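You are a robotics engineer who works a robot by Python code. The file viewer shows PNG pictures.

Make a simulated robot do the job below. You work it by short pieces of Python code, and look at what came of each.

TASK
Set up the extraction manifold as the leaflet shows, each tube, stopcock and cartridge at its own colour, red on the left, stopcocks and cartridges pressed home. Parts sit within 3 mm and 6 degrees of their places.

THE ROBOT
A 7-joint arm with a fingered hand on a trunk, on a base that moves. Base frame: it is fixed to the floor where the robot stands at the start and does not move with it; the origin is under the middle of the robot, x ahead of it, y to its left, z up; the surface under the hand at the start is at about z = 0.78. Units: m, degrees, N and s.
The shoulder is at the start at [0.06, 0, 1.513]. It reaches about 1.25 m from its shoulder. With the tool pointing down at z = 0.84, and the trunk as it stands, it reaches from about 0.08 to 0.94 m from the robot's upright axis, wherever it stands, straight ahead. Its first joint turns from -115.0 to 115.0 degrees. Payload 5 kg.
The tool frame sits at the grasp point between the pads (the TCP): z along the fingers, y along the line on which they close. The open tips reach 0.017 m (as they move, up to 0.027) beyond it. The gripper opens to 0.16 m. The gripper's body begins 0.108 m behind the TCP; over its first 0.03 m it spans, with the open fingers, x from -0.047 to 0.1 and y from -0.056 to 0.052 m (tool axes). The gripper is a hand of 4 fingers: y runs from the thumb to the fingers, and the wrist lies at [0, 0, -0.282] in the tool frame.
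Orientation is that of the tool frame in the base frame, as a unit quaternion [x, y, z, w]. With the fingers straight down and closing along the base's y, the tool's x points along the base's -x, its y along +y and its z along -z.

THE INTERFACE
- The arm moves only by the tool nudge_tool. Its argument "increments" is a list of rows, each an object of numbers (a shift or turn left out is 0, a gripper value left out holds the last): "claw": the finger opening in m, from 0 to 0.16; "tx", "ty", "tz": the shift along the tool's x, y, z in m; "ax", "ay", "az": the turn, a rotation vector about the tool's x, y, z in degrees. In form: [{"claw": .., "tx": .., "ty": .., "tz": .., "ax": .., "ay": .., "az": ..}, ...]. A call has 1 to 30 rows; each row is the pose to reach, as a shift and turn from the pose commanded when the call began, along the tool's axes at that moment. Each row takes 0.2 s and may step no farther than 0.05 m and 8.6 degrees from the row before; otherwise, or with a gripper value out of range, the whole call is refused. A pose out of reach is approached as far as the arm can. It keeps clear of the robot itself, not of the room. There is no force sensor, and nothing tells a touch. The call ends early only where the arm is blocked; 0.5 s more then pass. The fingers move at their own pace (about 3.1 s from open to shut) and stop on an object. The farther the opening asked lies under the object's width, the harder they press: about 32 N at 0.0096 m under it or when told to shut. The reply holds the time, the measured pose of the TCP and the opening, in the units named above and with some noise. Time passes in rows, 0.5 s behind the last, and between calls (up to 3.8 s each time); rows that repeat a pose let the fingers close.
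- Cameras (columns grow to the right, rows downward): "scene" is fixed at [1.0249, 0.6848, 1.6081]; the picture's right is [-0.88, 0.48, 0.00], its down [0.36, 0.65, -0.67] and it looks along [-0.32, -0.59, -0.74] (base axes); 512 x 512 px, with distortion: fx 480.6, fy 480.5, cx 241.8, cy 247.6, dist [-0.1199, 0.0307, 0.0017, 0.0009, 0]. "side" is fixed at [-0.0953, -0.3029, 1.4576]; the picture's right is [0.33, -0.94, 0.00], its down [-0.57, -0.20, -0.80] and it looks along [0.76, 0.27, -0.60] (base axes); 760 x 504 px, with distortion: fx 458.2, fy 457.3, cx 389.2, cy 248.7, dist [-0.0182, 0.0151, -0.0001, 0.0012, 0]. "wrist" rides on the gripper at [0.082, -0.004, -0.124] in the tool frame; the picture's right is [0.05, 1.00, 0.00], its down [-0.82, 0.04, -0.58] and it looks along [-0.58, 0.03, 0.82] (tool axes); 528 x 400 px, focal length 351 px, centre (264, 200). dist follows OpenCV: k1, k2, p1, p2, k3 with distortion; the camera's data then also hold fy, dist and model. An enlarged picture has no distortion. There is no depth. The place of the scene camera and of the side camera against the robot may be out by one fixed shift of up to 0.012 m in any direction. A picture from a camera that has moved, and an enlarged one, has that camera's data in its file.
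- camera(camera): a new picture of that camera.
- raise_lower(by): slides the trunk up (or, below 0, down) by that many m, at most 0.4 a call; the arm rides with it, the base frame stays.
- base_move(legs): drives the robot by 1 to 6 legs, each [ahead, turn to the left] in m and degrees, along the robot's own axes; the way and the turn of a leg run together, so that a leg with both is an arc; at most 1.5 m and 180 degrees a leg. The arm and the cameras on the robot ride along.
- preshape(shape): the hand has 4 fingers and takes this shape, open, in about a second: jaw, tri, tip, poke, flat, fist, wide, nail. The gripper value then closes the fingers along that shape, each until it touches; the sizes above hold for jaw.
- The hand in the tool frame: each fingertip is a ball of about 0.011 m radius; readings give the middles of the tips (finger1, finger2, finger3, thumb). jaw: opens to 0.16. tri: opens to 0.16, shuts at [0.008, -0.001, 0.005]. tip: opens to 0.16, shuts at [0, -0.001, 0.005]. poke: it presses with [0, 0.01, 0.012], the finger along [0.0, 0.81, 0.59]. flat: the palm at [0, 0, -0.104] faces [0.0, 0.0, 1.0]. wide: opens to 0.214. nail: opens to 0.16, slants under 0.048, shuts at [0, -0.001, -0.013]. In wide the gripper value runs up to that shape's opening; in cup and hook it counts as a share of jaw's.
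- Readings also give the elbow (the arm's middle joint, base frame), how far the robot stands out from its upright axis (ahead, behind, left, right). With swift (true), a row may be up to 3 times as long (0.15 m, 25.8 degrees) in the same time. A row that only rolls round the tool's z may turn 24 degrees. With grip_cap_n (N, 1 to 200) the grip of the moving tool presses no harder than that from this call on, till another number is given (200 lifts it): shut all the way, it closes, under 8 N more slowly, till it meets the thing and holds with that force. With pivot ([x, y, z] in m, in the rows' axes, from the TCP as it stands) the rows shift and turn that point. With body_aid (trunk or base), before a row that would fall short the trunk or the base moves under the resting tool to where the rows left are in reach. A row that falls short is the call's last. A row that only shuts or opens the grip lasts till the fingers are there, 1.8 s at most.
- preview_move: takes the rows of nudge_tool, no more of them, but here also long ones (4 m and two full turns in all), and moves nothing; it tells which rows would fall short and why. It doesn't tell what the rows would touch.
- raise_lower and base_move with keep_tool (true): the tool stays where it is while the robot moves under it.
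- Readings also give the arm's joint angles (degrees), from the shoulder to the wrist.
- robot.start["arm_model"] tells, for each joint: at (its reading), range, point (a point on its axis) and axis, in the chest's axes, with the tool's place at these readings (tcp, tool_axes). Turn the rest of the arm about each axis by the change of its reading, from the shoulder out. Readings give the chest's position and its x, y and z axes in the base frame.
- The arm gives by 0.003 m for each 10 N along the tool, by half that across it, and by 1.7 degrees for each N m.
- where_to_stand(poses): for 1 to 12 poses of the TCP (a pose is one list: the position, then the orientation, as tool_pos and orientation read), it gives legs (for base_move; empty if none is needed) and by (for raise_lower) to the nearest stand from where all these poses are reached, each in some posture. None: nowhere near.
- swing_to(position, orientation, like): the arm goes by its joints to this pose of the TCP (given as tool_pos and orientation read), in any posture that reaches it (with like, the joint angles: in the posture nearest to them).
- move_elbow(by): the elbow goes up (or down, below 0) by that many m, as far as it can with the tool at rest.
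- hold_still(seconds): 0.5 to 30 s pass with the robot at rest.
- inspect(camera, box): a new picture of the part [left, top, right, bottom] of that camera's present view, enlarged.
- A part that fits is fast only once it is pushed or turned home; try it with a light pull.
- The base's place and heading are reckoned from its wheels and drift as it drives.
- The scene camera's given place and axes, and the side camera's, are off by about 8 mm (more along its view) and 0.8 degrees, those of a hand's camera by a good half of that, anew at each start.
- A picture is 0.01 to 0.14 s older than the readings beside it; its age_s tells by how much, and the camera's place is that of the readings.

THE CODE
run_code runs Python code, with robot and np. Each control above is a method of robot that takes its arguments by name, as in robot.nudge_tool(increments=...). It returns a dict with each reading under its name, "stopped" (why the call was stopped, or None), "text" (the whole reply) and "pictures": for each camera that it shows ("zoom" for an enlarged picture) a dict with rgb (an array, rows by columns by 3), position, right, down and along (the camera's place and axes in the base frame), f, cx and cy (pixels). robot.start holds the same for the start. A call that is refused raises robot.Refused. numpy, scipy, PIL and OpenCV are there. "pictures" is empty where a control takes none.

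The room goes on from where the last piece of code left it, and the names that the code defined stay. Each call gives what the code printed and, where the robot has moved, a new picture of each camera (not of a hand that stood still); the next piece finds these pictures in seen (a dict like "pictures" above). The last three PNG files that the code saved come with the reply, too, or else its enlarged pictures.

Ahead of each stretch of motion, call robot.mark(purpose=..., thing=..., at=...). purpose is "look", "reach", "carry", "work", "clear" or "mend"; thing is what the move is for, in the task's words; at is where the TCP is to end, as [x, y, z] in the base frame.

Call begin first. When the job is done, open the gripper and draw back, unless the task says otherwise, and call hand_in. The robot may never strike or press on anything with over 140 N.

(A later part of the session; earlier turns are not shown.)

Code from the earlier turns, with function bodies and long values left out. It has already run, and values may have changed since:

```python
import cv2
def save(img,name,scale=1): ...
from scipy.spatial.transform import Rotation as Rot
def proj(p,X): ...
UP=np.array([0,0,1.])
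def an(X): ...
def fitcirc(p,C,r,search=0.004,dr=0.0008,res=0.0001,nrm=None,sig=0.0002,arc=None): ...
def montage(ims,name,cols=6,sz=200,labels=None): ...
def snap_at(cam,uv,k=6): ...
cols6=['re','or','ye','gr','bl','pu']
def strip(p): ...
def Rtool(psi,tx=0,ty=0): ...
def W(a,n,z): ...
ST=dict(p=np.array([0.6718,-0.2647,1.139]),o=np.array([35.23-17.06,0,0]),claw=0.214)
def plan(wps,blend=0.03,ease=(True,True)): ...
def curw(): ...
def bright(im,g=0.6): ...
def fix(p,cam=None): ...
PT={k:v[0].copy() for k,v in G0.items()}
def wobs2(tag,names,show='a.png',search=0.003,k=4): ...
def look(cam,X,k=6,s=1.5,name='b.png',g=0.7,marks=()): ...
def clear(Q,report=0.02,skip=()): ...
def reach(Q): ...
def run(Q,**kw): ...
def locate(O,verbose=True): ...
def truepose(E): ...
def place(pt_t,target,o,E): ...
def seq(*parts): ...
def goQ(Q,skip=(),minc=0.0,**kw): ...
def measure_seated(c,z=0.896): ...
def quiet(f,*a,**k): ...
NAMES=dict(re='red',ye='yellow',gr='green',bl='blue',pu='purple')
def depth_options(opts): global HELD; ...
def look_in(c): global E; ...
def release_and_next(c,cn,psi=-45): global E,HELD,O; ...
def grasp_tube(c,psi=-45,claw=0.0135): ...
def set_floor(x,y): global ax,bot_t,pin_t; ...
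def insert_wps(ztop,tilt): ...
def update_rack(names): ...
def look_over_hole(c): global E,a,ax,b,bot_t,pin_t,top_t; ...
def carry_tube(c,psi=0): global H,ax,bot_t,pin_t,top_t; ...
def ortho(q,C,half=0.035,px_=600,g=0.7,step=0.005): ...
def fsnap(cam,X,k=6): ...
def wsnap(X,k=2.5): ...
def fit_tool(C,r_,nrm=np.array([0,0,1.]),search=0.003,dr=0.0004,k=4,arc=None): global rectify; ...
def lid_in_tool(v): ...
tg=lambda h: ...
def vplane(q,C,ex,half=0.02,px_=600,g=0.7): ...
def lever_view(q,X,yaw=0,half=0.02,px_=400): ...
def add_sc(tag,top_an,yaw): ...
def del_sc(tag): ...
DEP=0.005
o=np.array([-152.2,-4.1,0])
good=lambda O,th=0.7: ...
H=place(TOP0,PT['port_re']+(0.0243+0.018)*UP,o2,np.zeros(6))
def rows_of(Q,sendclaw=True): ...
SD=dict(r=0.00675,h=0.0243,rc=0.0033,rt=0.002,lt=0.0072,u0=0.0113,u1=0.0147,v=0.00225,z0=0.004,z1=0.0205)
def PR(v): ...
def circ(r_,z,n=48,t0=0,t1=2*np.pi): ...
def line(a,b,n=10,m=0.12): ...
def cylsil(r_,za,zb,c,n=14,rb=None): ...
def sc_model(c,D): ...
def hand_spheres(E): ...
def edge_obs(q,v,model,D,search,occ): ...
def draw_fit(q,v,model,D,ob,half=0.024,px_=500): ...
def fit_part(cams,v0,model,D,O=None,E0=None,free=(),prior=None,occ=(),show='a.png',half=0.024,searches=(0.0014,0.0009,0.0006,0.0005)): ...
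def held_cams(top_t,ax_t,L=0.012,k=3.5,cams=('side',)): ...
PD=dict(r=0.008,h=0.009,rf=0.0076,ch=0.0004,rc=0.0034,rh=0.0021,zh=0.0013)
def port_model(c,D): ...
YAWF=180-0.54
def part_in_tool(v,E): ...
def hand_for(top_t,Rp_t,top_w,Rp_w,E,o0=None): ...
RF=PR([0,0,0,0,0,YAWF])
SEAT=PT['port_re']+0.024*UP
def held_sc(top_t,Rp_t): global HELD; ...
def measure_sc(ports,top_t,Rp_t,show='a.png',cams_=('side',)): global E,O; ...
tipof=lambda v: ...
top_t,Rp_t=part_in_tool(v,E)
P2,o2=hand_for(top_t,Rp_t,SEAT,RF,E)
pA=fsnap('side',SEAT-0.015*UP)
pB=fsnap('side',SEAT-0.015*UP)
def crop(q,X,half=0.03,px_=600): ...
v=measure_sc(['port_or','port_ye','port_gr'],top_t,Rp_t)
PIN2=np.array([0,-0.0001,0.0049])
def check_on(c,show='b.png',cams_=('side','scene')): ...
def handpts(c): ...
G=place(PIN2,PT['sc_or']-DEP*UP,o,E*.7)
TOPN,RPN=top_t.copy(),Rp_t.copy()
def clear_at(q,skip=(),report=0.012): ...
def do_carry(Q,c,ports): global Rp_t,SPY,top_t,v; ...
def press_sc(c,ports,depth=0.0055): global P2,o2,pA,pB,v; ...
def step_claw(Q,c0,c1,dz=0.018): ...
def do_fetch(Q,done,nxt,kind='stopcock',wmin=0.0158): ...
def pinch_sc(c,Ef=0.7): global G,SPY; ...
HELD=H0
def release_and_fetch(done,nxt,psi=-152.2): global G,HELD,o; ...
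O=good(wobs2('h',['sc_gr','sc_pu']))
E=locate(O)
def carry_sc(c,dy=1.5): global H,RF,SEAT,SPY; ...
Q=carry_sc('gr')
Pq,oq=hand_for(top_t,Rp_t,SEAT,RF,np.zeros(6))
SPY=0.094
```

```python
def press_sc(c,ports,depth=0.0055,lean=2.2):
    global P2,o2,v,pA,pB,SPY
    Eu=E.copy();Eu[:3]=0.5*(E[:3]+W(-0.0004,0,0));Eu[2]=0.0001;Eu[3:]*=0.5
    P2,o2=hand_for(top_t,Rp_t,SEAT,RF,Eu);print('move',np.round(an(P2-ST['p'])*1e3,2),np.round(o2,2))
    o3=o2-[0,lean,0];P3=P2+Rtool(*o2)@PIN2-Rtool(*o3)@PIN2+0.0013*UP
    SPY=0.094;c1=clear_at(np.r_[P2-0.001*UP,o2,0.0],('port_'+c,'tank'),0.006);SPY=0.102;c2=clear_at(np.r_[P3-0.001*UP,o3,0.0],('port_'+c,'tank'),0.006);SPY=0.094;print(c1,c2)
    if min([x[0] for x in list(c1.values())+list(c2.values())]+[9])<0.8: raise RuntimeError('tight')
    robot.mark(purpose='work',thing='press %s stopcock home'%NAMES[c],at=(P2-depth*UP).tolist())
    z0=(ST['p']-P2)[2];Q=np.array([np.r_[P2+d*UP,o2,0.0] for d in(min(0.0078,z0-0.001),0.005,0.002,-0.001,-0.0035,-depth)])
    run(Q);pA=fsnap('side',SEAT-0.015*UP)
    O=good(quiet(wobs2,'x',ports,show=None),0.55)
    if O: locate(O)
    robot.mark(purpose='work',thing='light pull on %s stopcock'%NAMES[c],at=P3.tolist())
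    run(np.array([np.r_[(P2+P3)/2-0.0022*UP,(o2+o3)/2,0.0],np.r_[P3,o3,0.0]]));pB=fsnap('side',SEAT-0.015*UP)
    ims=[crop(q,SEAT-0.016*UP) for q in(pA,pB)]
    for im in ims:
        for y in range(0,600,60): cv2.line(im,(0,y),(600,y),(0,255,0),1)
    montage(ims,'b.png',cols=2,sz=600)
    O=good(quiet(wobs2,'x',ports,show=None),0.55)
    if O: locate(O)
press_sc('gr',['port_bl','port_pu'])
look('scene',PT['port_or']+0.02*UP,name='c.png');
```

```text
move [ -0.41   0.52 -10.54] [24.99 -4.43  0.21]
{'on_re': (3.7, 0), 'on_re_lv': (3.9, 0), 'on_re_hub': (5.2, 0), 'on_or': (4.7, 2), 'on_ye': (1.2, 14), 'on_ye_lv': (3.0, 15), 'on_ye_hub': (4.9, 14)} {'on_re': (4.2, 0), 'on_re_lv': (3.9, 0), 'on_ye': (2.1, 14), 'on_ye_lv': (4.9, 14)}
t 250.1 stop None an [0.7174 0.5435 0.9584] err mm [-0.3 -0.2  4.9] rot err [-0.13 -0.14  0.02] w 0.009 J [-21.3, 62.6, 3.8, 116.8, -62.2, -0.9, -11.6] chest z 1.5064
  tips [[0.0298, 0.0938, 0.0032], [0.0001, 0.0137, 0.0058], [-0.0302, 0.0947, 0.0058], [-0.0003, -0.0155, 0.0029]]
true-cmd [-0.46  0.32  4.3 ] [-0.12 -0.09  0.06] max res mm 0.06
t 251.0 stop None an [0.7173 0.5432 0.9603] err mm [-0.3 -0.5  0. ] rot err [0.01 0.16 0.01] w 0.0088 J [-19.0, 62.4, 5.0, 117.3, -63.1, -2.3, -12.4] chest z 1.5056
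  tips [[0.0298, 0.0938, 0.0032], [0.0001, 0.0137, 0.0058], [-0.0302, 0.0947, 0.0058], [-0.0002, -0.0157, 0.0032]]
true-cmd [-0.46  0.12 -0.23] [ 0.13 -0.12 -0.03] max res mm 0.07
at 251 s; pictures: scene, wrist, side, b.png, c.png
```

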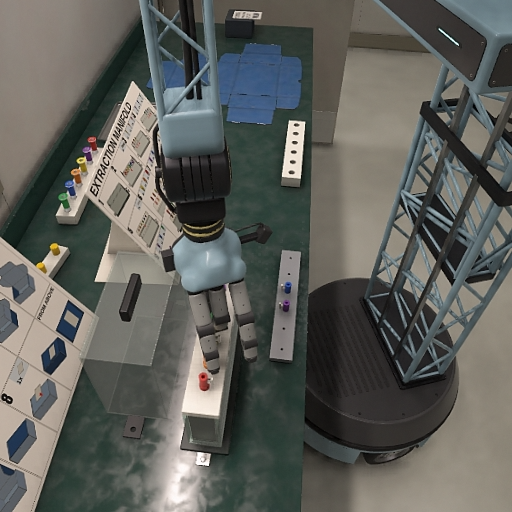

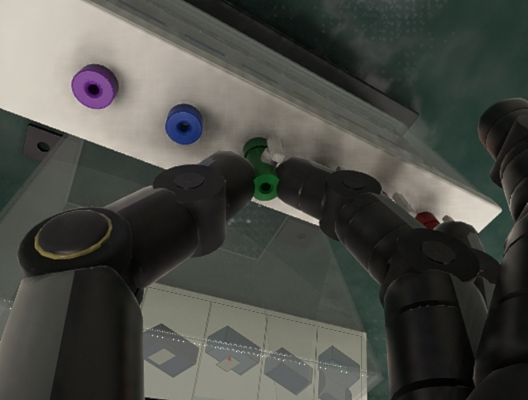

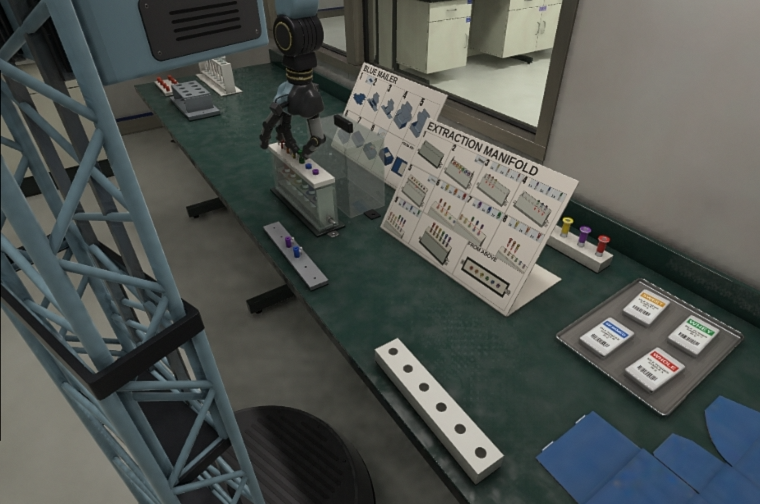

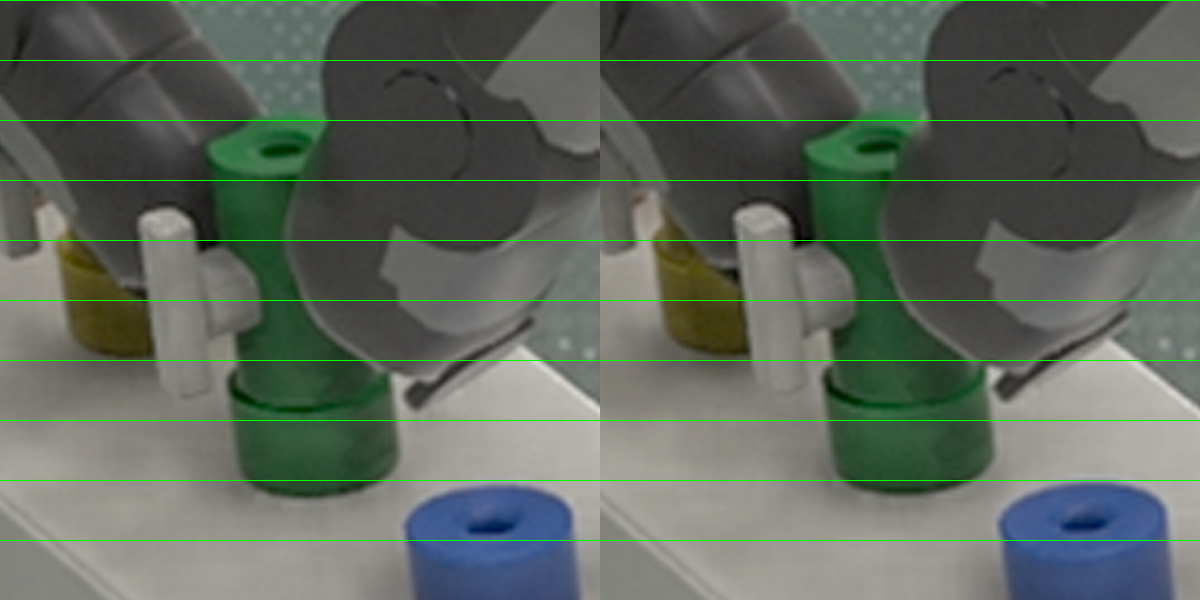

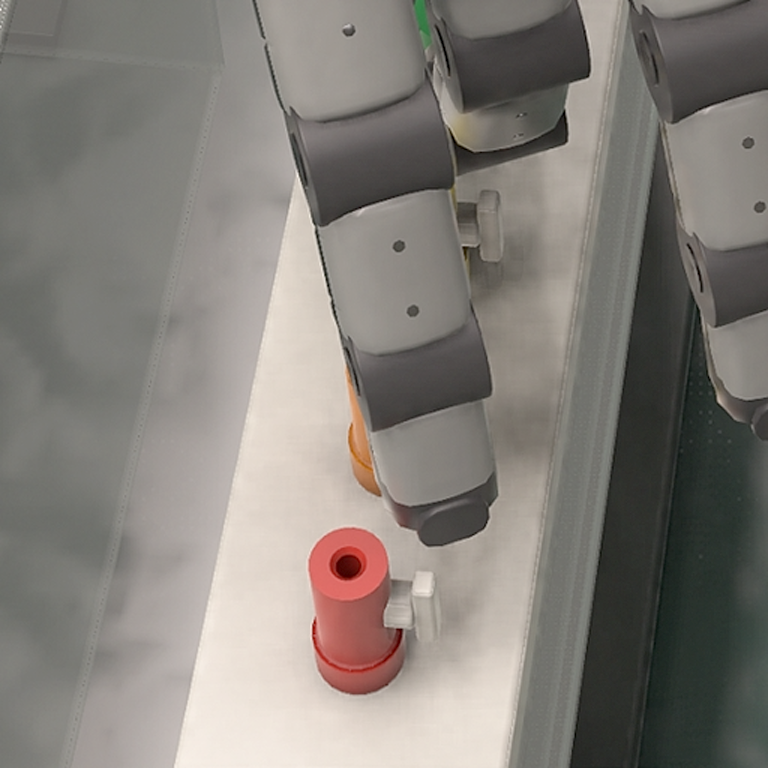

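```python
Q=release_and_fetch('gr','bl',psi=-153)
do_fetch(Q,'gr','bl')
O=good(wobs2('h',['sc_bl','sc_pu']));E=locate(O)
def lid_check(free_,on_,cams_=('scene',)):
    d=[]
    for c in free_:
        vv,_,_=quiet(fit_part,[fsnap(k,PT['port_'+c]) for k in cams_],np.r_[PT['port_'+c],0,0,0],port_model,PD,prior=[.001,.001,.00005,.05,.05,.05],show=None,searches=(0.001,0.0007,0.0005));d.append((c,np.round(an(vv[:3]-PT['port_'+c])*1e3,2)))
    for c in on_:
        v0=np.r_[PT['port_'+c]+0.0242*UP,0,0,YAWF]
        vv,_,_=quiet(fit_part,[fsnap(k,v0[:3]-0.012*UP) for k in cams_],v0,sc_model,dict(SD,lt=1e-5),show=None,searches=(0.0009,0.0007,0.0005),prior=[.001,.001,.00005 if len(cams_)==1 else .001,.2,.2,5]);d.append((c,np.round(an(vv[:3]-v0[:3])*1e3,2),round(vv[5]-YAWF,1)))
    for x in d: print(x)
PD.update(r=0.0079,rf=0.0079,rh=0.0022)
lid_check(['bl','pu'],['re','or','ye','gr'])
look('scene',PT['port_ye']+0.01*UP,k=4,name='b.png');
```

```text
29 (True, 'every row is in reach') {'sc_bl': (7.0, 28.0, 12.0), 'sc_pu': (10.3, 28.0, 36.0), 'port_gr': (11.8, 1.0, 36.0), 'port_bl': (11.9, 1.0, 36.0), 'sc_bl_lv': (10.1, 28.0, 12.0), 'sc_bl_hub': (11.8, 28.0, 12.0), 'on_ye': (2.6, 1.0, 13.0), 'on_ye_lv': (5.3, 1.0, 14.0), 'on_ye_hub': (6.8, 1.0, 13.0), 'on_gr': (1.1, 1.0, 12.0), 'on_gr_lv': (4.9, 1.0, 12.0), 'on_gr_hub': (4.1, 1.0, 12.0)}
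t 252.5 stop None an [0.7175 0.5441 0.9596] err mm [-0.1  0.3 -0.7] rot err [ 0.16 -0.06 -0.09] w 0.0185 J [-18.9, 62.4, 5.1, 117.4, -63.2, -2.2, -12.4] chest z 1.5057
  tips [[0.0293, 0.1082, -0.0032], [-0.0009, 0.0192, 0.0055], [-0.0301, 0.11, -0.003], [0.0006, -0.0211, 0.0034]]
t 258.5 stop None an [0.5309 0.4196 0.8291] err mm [ 0.4  1.6 -0.4] rot err [0.05 0.2  0.09] w 0.027 J [-11.7, 83.3, 7.6, 127.9, 21.5, -32.7, 75.2] chest z 1.5076
  tips [[0.0299, 0.1257, -0.0153], [0.0004, 0.0244, 0.0058], [-0.0298, 0.1248, -0.0148], [-0.0004, -0.026, 0.0037]]
sc_bl [0.29 1.24 0.  ] 6.74 0.89
sc_pu [0.02 1.33 0.  ] 6.72 0.97
true-cmd [ 0.2   1.24 -0.34] [0.06 0.1  0.09] max res mm 0.06
('bl', array([ 0.26, -0.06,  0.  ]))
('pu', array([ 0.19, -0.01,  0.  ]))
('re', array([ 0.26, -0.09,  0.  ]), np.float64(-0.5))
('or', array([ 0.3 , -0.19,  0.  ]), np.float64(0.6))
('ye', array([0.53, 0.02, 0.  ]), np.float64(1.6))
('gr', array([ 0.69, -0.2 ,  0.  ]), np.float64(0.8))
at 259 s; pictures: scene, wrist, side, c.png, a.png, b.png
```

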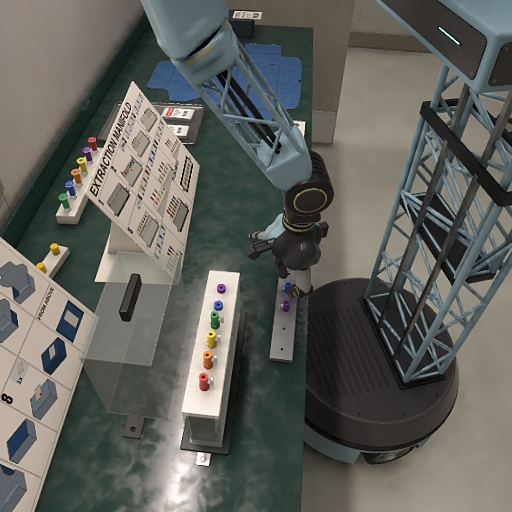

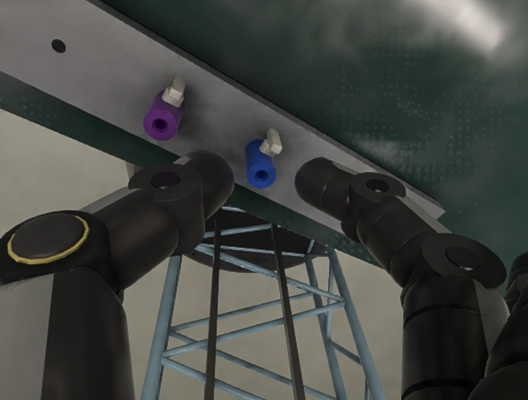

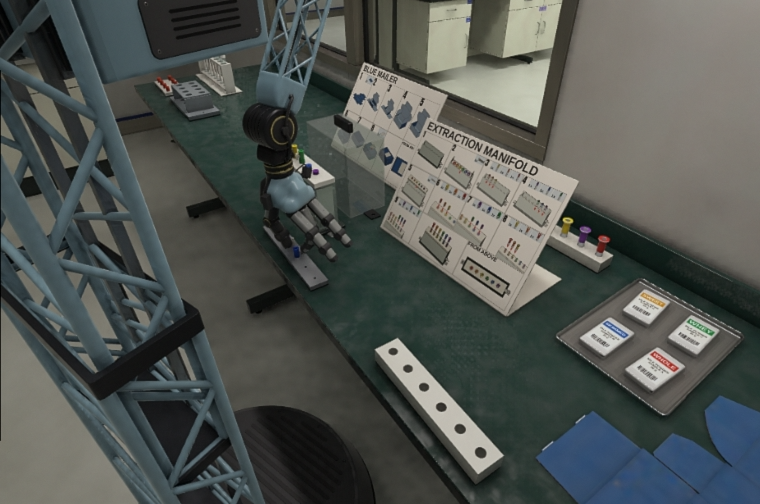

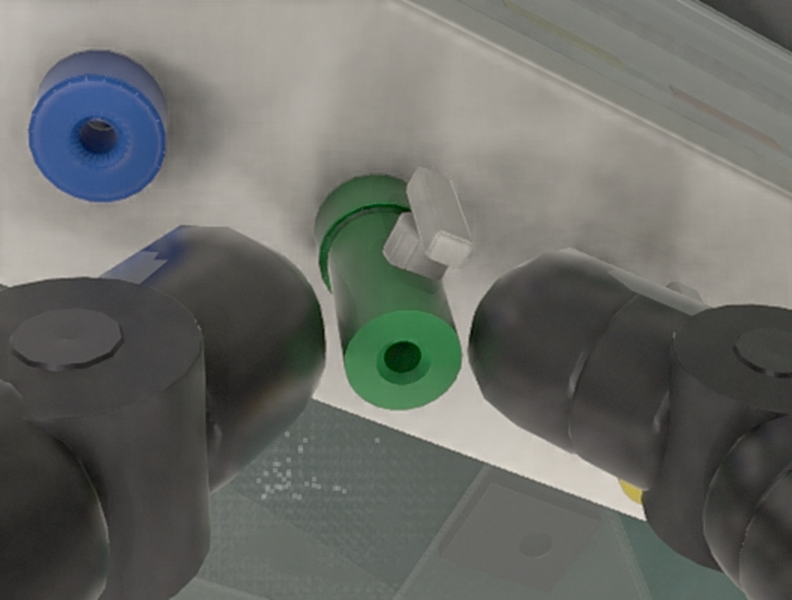

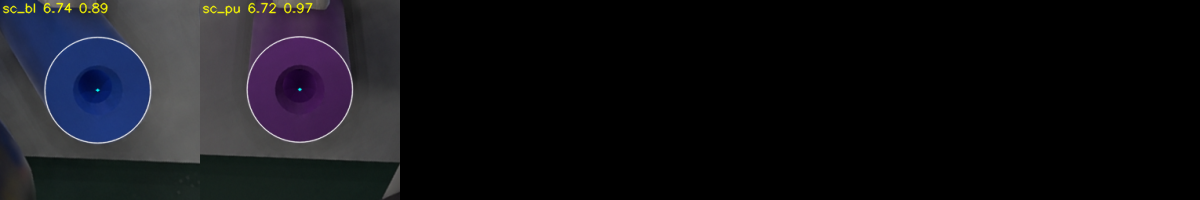

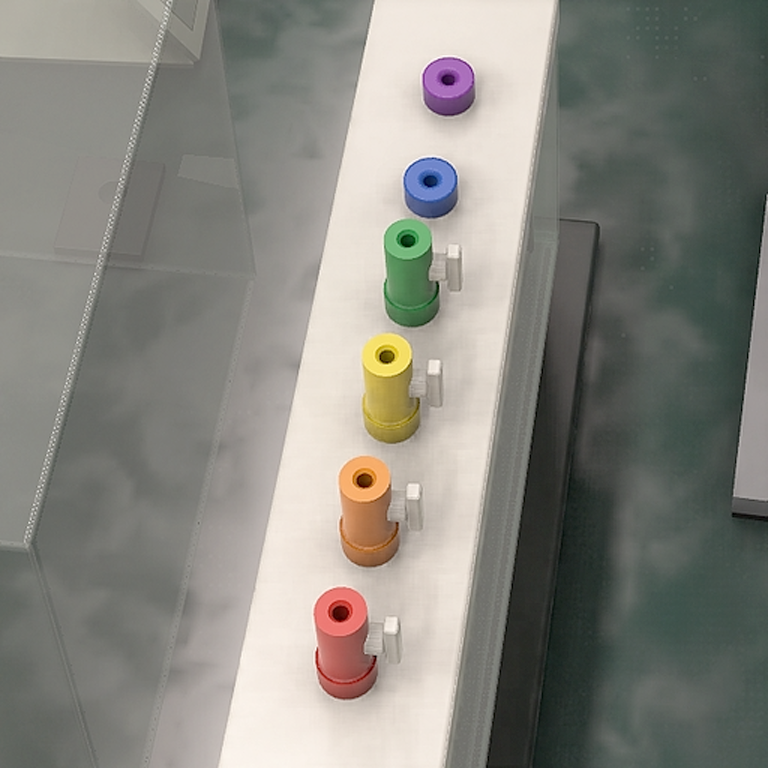

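```python
pinch_sc('bl');Q=carry_sc('bl')
do_carry(Q,'bl',['port_bl','port_pu'])
```

```text
4 rows; every row is in reach ; {'table': (18.0, 3.0, 36.0), 'scholder': (7.0, 3.0, 36.0), 'tank': (18.6, 3.0, 52.0), 'sc_pu': (6.7, 3.0, 38.0), 'sc_bl_lv': (1.4, 4.0, 12.0), 'sc_pu_hub': (16.7, 3.0, 37.0)}
t 261.2 stop None an [0.5297 0.4184 0.8182] err mm [-0.7  1.2  0.4] rot err [0.05 0.2  0.09] w 0.0113 J [-11.6, 84.7, 7.6, 126.8, 21.4, -33.1, 75.2] chest z 1.5076
  tips [[0.0295, 0.1122, -0.0039], [0.0007, 0.0145, 0.0047], [-0.0302, 0.1115, -0.0042], [0.0, -0.0154, 0.0036]]
top in tool [ 0.31  0.95 -0.23] 0.49
27 rows; every row is in reach ; {'tank': (12.3, 27.0, 58.0), 'sc_pu': (10.4, 1.0, 39.0), 'sc_pu_hub': (20.0, 1.0, 37.0), 'on_or': (9.9, 27.0, 0.0), 'on_or_lv': (9.6, 27.0, 0.0), 'on_or_hub': (14.2, 27.0, 0.0), 'on_gr': (6.9, 27.0, 13.0), 'on_gr_lv': (10.9, 27.0, 13.0), 'on_gr_hub': (12.7, 27.0, 13.0)}
t 267.3 stop None an [0.6796 0.543  0.9685] err mm [-0.6  0.2 -1. ] rot err [-0.15 -0.   -0.19] w 0.0101 J [-24.0, 60.9, -2.4, 120.8, -67.2, -6.7, -7.8] chest z 1.5067
  tips [[0.0295, 0.0947, 0.005], [0.0007, 0.0145, 0.0047], [-0.0302, 0.0953, 0.0039], [0.0003, -0.0149, 0.0028]]
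true-cmd [-0.85 -0.07 -0.4 ] [-0.03 -0.12 -0.06] max res mm 0.04
pts [136, 154] med res 0.54 top [0.6803 0.5413 0.9698] tilt a,n / yaw [  0.13   0.34 182.34] {}
['port_pu'] E [-0.85 -0.13 -0.56] [-0.1  -0.17  0.01] top in tool [ 0.79  1.46 -0.8 ]
tip - port [ 0.6131 -1.6271  3.7062]
at 267 s; pictures: scene, wrist, side, b.png, a.png
```

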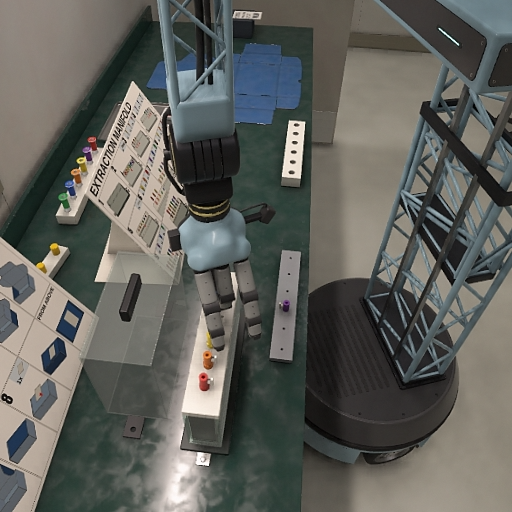

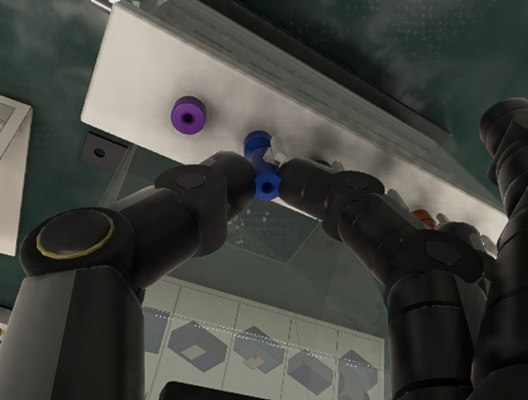

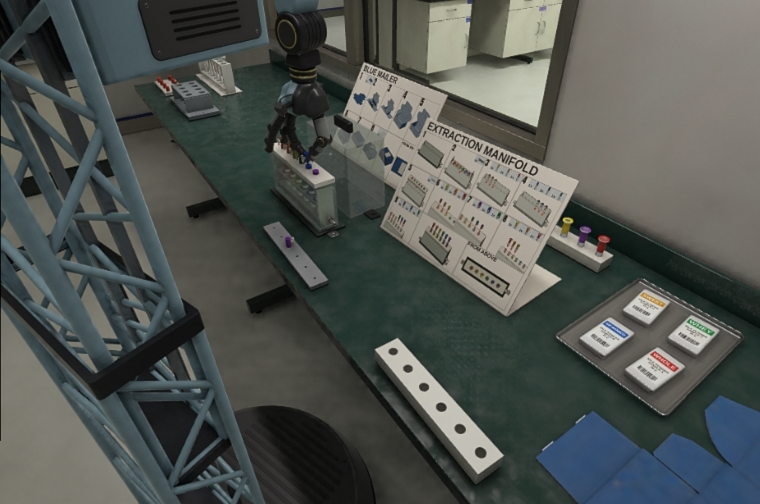

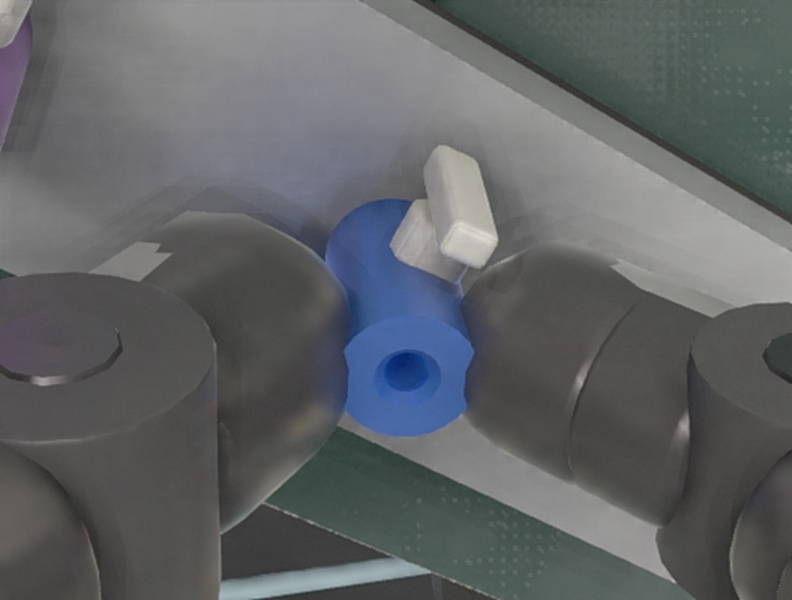

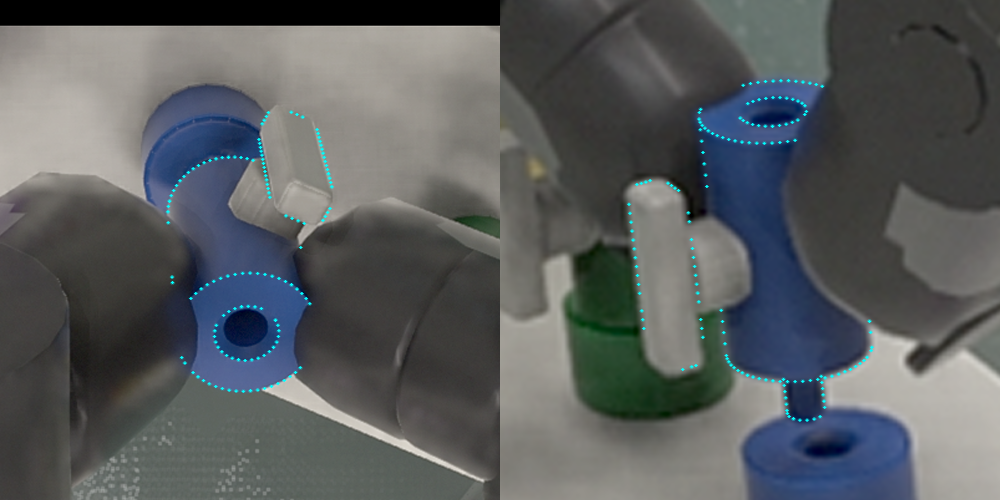

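```python
for c in cols6: PT['port_'+c]=PT['port_'+c]+W(0.0001,0,0)
SEAT=PT['port_bl']+0.024*UP
press_sc('bl',['port_pu'])
```

```text
move [ -0.6    1.47 -10.76] [24.75 -3.85  0.27]
{'on_or': (3.0, 0), 'on_or_lv': (3.3, 0), 'on_or_hub': (4.2, 0), 'on_ye': (3.7, 2), 'on_gr': (0.3, 15), 'on_gr_lv': (2.4, 15), 'on_gr_hub': (4.4, 14)} {'on_or': (2.6, 0), 'on_or_lv': (2.5, 0), 'on_gr': (1.4, 14), 'on_gr_lv': (4.7, 14)}
Traceback (most recent call last):
  File "code133", line 3, in <module>
    press_sc('bl',['port_pu'])
    ~~~~~~~~^^^^^^^^^^^^^^^^^^
  File "code130", line 7, in press_sc
    if min([x[0] for x in list(c1.values())+list(c2.values())]+[9])<0.8: raise RuntimeError('tight')
                                                                         ^^^^^^^^^^^^^^^^^^^^^^^^^^^
RuntimeError: tight
at 267 s; pictures: none, as the robot has not moved
```

```python
RF=Rot.from_rotvec(np.radians(-0.8)*Rtool(*ST['o'])[:,0]).as_matrix()@PR([0,0,0,0,0,YAWF+2.5])
press_sc('bl',['port_pu'],lean=1.8)
```

```text
move [ -0.56   1.48 -10.78] [25.74 -4.65  0.27]
{'on_or': (4.2, 0), 'on_or_lv': (3.9, 0), 'on_or_hub': (5.4, 0), 'on_ye': (4.9, 2), 'on_gr': (0.9, 15), 'on_gr_lv': (2.9, 15), 'on_gr_hub': (4.8, 14)} {'on_or': (4.3, 0), 'on_or_lv': (3.5, 0), 'on_gr': (1.8, 14), 'on_gr_lv': (4.9, 14)}
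t 268.7 stop None an [0.6796 0.5444 0.9577] err mm [-0.1  0.1  4.5] rot err [-0.09  0.1   0.18] w 0.0108 J [-25.3, 62.4, -4.2, 120.1, -65.8, -9.0, -8.7] chest z 1.507
  tips [[0.0295, 0.0947, 0.005], [0.0007, 0.0145, 0.0047], [-0.0302, 0.0953, 0.0039], [-0.0002, -0.0141, 0.0034]]
true-cmd [-0.78  0.34  4.07] [-0.18  0.1   0.13] max res mm 0.04
t 269.5 stop None an [0.6794 0.545  0.9602] err mm [-0.1  0.6  0.2] rot err [-0.01 -0.29  0.19] w 0.0107 J [-22.5, 62.1, -2.2, 120.2, -68.0, -8.7, -8.4] chest z 1.5066
  tips [[0.0295, 0.0947, 0.005], [0.0002, 0.0148, 0.0059], [-0.0302, 0.0953, 0.0039], [-0.0012, -0.0153, 0.0031]]
true-cmd [-0.58 -0.12 -0.38] [ 0.   -0.19  0.1 ] max res mm 0.04
at 270 s; pictures: scene, wrist, side, b.png
```

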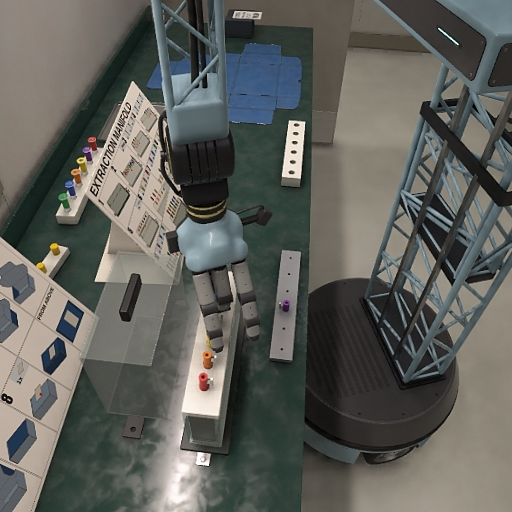

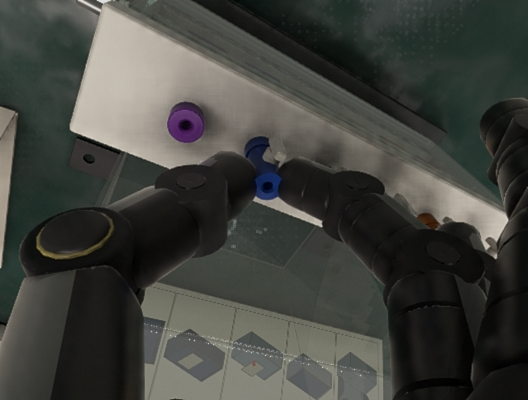

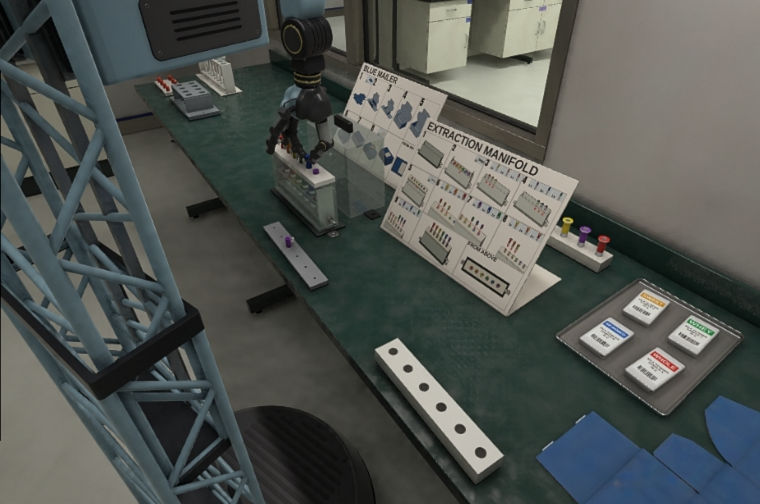

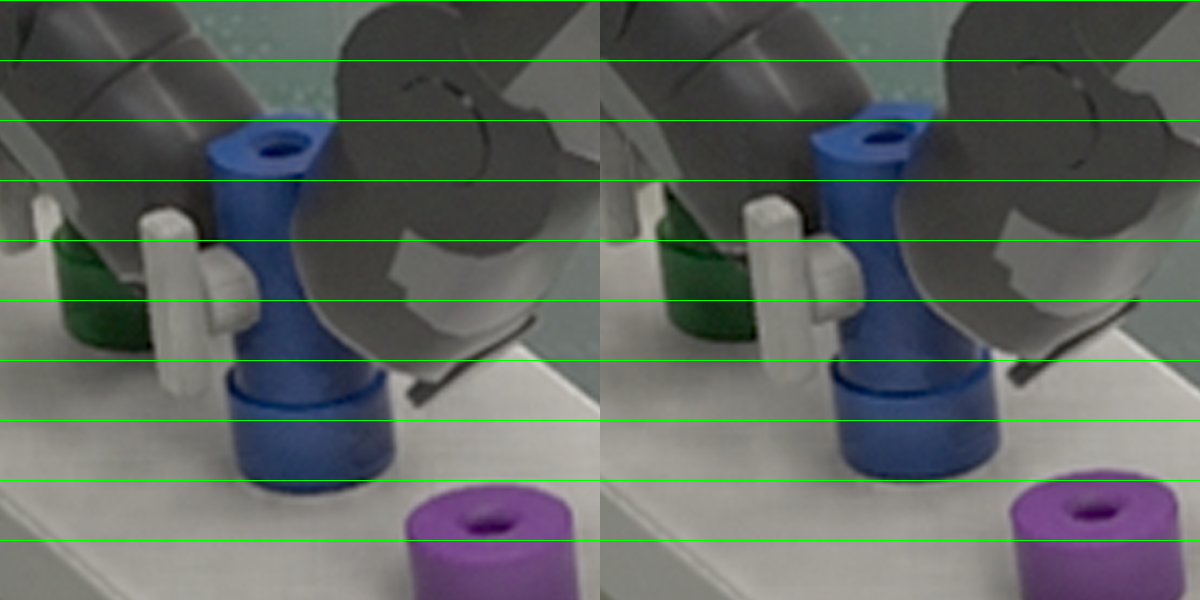

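```python
def release_and_fetch(done,nxt,psi=-152.2,op=0.0175,back=0.0):
    global HELD,G,o
    HELD=[];add_sc('on_'+done,an(PT['port_'+done])+[0,0,0.024],YAWF+1.5);P0=ST['p']-back*UP;o0=ST['o'].copy()
    o=np.array([psi,-4.1,0]);G=place(PIN2,PT['sc_'+nxt]-DEP*UP,o,np.zeros(6));g=an(G);p0=an(P0)
    m1=W(p0[0]*0.55+max(g[0],0.54)*0.45,0.468,0.995)
    m2=[dict(p=W(g[0],g[1]+0.005,0.95),o=[psi+22,-4.1,0],b=0.05)]
    Q=seq([np.r_[P0,o0,op]],dict(wps=[dict(p=P0+0.010*UP,v=0.012,b=0.002),dict(p=P0+0.032*UP,v=0.018,b=0.012,claw=0.026),dict(p=m1,o=[-55,-4.1,0],b=0.05)]+m2+[dict(p=G+0.05*UP,o=o,b=0.01),dict(p=G+0.012*UP,v=0.012)]))
    Q=step_claw(Q,op,0.026);s0=ST['claw'];ST['claw']=op
    ok=reach(Q);c={k:tuple(map(float,x)) for k,x in clear(Q[1:],report=0.012).items()};ST['claw']=s0;print(len(Q),ok,c)
    if not ok[0] or any(x[0]<(0.5 if k.startswith('on_') and x[1]<=2 else 5) for k,x in c.items()): raise RuntimeError('path not clear')
    return Q
def do_fetch(Q,done,nxt,kind='stopcock',wmin=0.0158):
    robot.mark(purpose='clear',thing=NAMES[done]+' '+kind,at=Q[0,:3].tolist())
    r=run(Q[:1] if np.linalg.norm(Q[0,:3]-ST['p'])<1e-6 else np.array([np.r_[Q[0,:6],ST['claw']],Q[0]]))
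    save(bright(snap_at('wrist',(264,170),k=2.5)['rgb']),'c.png',1.5)
    if r['width']<wmin: raise RuntimeError('not open yet')
    robot.mark(purpose='reach',thing=NAMES[nxt[-2:]]+' '+('cartridge' if nxt.startswith('ca') else kind),at=G.tolist());run(Q[1:])
Q=release_and_fetch('bl','pu',psi=-153,op=0.0195,back=0.0012)
do_fetch(Q,'bl','pu')
O=good(wobs2('h',['sc_pu']));E=locate(O)
lid_check(['pu'],['re','or','ye','gr','bl'])
look('scene',PT['port_gr']+0.01*UP,k=4,name='b.png');
```

```text
29 (True, 'every row is in reach') {'sc_pu': (7.0, 28.0, 12.0), 'port_pu': (11.3, 1.0, 36.0), 'sc_pu_lv': (10.1, 28.0, 12.0), 'sc_pu_hub': (11.8, 28.0, 12.0), 'on_gr': (1.8, 1.0, 13.0), 'on_gr_lv': (4.4, 1.0, 14.0), 'on_gr_hub': (5.8, 1.0, 13.0), 'on_bl': (1.5, 1.0, 12.0), 'on_bl_lv': (5.4, 1.0, 12.0), 'on_bl_hub': (4.3, 1.0, 12.0)}
t 271.3 stop None an [0.6809 0.5442 0.9595] err mm [ 1.4 -0.2  0.7] rot err [ 0.1  -0.09  0.19] w 0.0185 J [-22.6, 62.2, -2.4, 120.1, -67.8, -9.1, -8.6] chest z 1.5067
  tips [[0.0303, 0.1143, -0.0063], [0.0002, 0.0187, 0.0058], [-0.0295, 0.1119, -0.005], [0.0, -0.0214, 0.004]]
t 277.4 stop None an [0.5775 0.4204 0.8302] err mm [-1.   0.5  0.7] rot err [ 0.06 -0.21 -0.15] w 0.0263 J [-17.0, 81.6, 8.8, 125.1, 27.6, -28.6, 75.0] chest z 1.5068
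  tips [[0.0307, 0.1234, -0.0152], [-0.0004, 0.0238, 0.0057], [-0.03, 0.1246, -0.0157], [0.0002, -0.0259, 0.0042]]
sc_pu [0.51 0.66 0.  ] 6.75 0.97
true-cmd [-0.62  0.33  0.83] [-0.02 -0.04  0.  ] max res mm 0.03
('pu', array([0.04, 0.48, 0.  ]))
('re', array([0.13, 0.09, 0.  ]), np.float64(-0.9))
('or', array([0.14, 0.03, 0.  ]), np.float64(0.2))
('ye', array([ 0.38,  0.33, -0.  ]), np.float64(1.5))
('gr', array([0.55, 0.2 , 0.  ]), np.float64(1.1))
('bl', array([0.42, 0.28, 0.  ]), np.float64(-0.3))
at 277 s; pictures: scene, wrist, side, c.png, a.png, b.png
```

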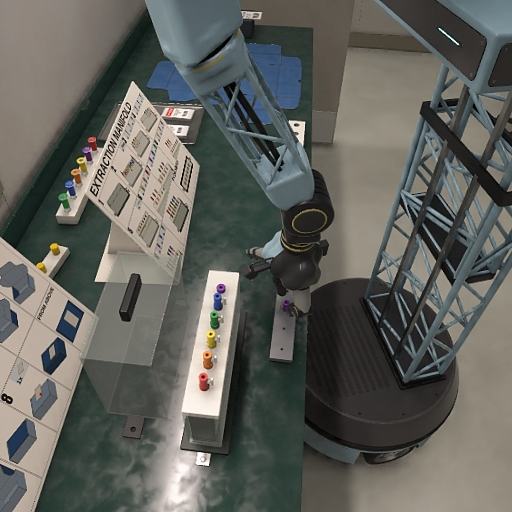

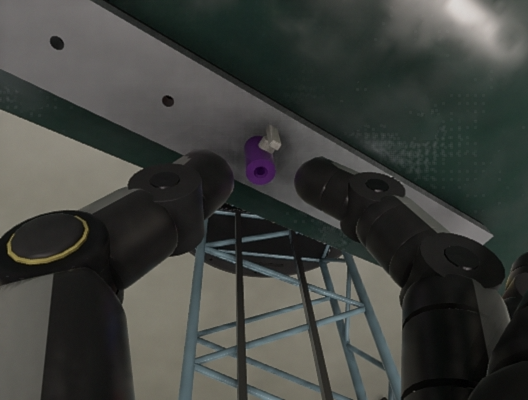

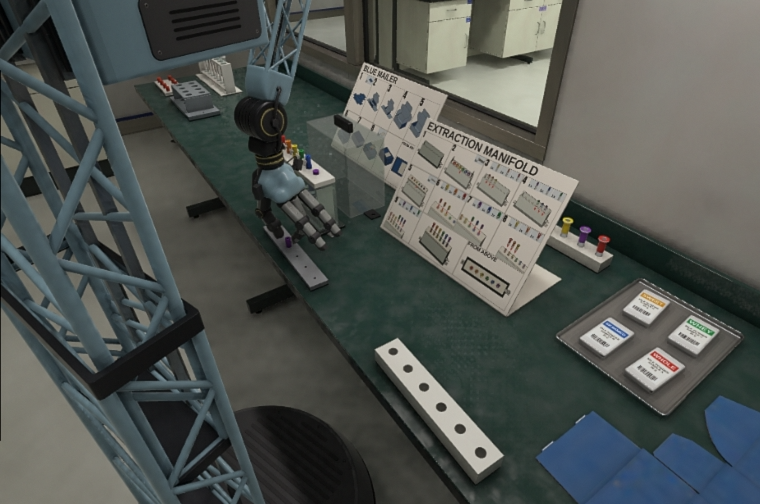

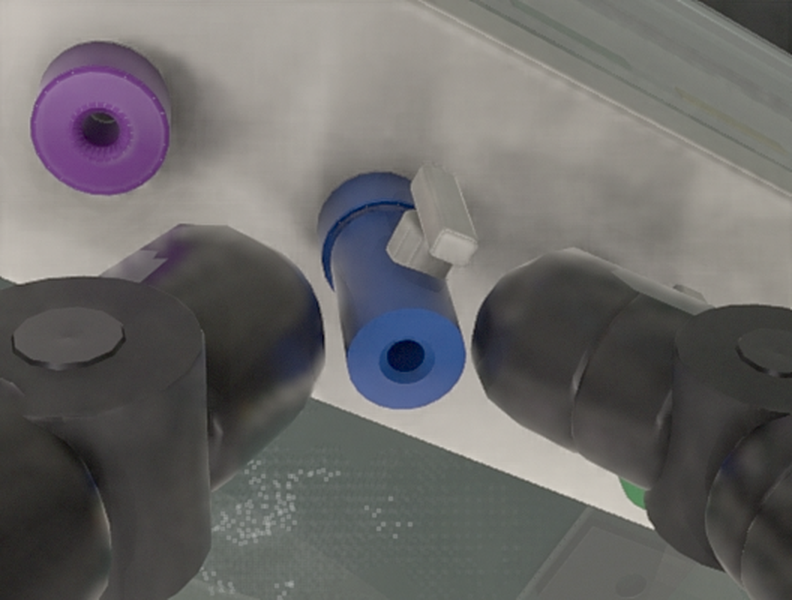

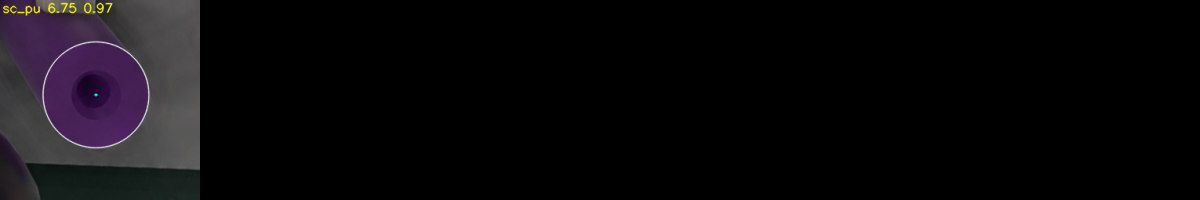

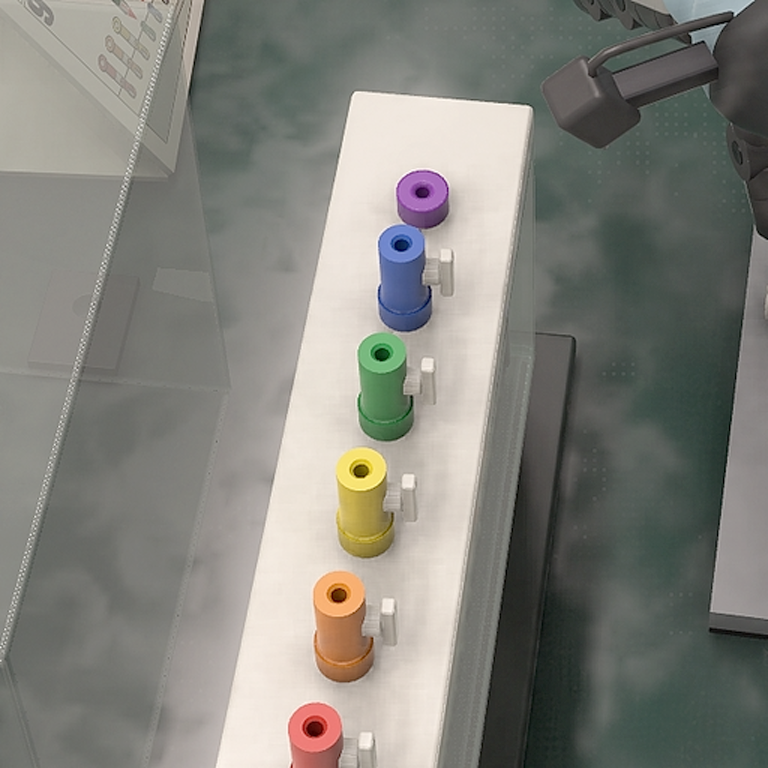

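```python
for i,c in enumerate(cols6): PT['port_'+c]=PT['port_'+c]+W(-0.00005,0.00018+0.00006*i,0)
pinch_sc('pu');Q=carry_sc('pu',dy=2)
robot.mark(purpose='carry',thing='purple stopcock',at=H.tolist())
goQ(Q,skip=('table','scholder','port_pu'),minc=0.0003,grip_cap_n=20);SPY=0.094
p=snap_at('wrist',proj(fix(curw(),'wrist'),PT['port_pu'])[0],k=4);f=fitcirc(fix(p),PT['port_pu'],0.0079,search=0.003,dr=0.0001,arc=(-55,105))
print(an(f['C']-PT['port_pu'])*1e3,f['r'],f['inl']);save(bright(f['vis']),'c.png',2)
O=[dict(name='port_pu',cam='wrist',p=strip(p),uv=f['uv'],r=f['r'],inl=f['inl'],C=f['C'])];E=locate(O);t,R=truepose(E)
v,E,_=fit_part(held_cams(TOPN,-RPN[:,2]),np.r_[t+R@TOPN,0,0,182],sc_model,SD,O=O,E0=E,occ=hand_spheres(E)[[12,13,36,37]]-[0,0,0,0.001])
top_t,Rp_t=part_in_tool(v,E);print(np.round(an(E[:3])*1e3,2),top_t*1e3,'tip - port',an(tipof(v)-PT['port_pu'])*1e3)
```

```text
4 rows; every row is in reach ; {'table': (17.1, 3.0, 36.0), 'scholder': (6.1, 3.0, 36.0), 'tank': (13.4, 3.0, 52.0), 'sc_pu_lv': (0.6, 4.0, 12.0)}
t 280.1 stop None an [0.5792 0.4194 0.8175] err mm [ 0.3 -0.3  0.5] rot err [ 0.06 -0.21 -0.15] w 0.01 J [-17.1, 83.0, 8.8, 123.6, 27.6, -28.6, 74.8] chest z 1.5068
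  tips [[0.0303, 0.1102, -0.003], [-0.0009, 0.0134, 0.0065], [-0.0302, 0.1101, -0.0035], [0.0002, -0.0172, 0.0038]]
top in tool [-0.87  0.56 -0.23] 0.5
29 rows; every row is in reach ; {'tank': (12.4, 29.0, 58.0), 'on_ye': (10.1, 29.0, 0.0), 'on_ye_lv': (9.7, 29.0, 0.0), 'on_ye_hub': (14.3, 29.0, 0.0), 'on_bl': (6.9, 29.0, 13.0), 'on_bl_lv': (11.1, 29.0, 13.0), 'on_bl_hub': (12.8, 29.0, 13.0)}
t 286.3 stop None an [0.6422 0.5431 0.9693] err mm [-0.2  0.2 -0.3] rot err [ 0.03 -0.11 -0.11] w 0.0094 J [-26.1, 61.2, -8.2, 123.8, -64.6, -12.7, -12.0] chest z 1.5071
  tips [[0.0299, 0.0968, 0.0038], [-0.0009, 0.0134, 0.0065], [-0.0307, 0.0951, 0.0038], [0.0003, -0.0164, 0.0029]]
[1.1874 0.2928 0.    ] 0.007910413640256112 0.9166666666666666
true-cmd [-0.43  0.11  0.05] [-0.04 -0.05 -0.19] max res mm 0.03
pts [131, 150] med res 0.41 top [0.6423 0.5425 0.9714] tilt a,n / yaw [  0.38   0.4  181.96] {}
[-0.53 -0.09  0.28] [ 0.0906  0.6962 -1.5197] tip - port [ 0.5436 -0.733   5.2008]
at 286 s; pictures: scene, wrist, side, b.png, c.png, a.png
```

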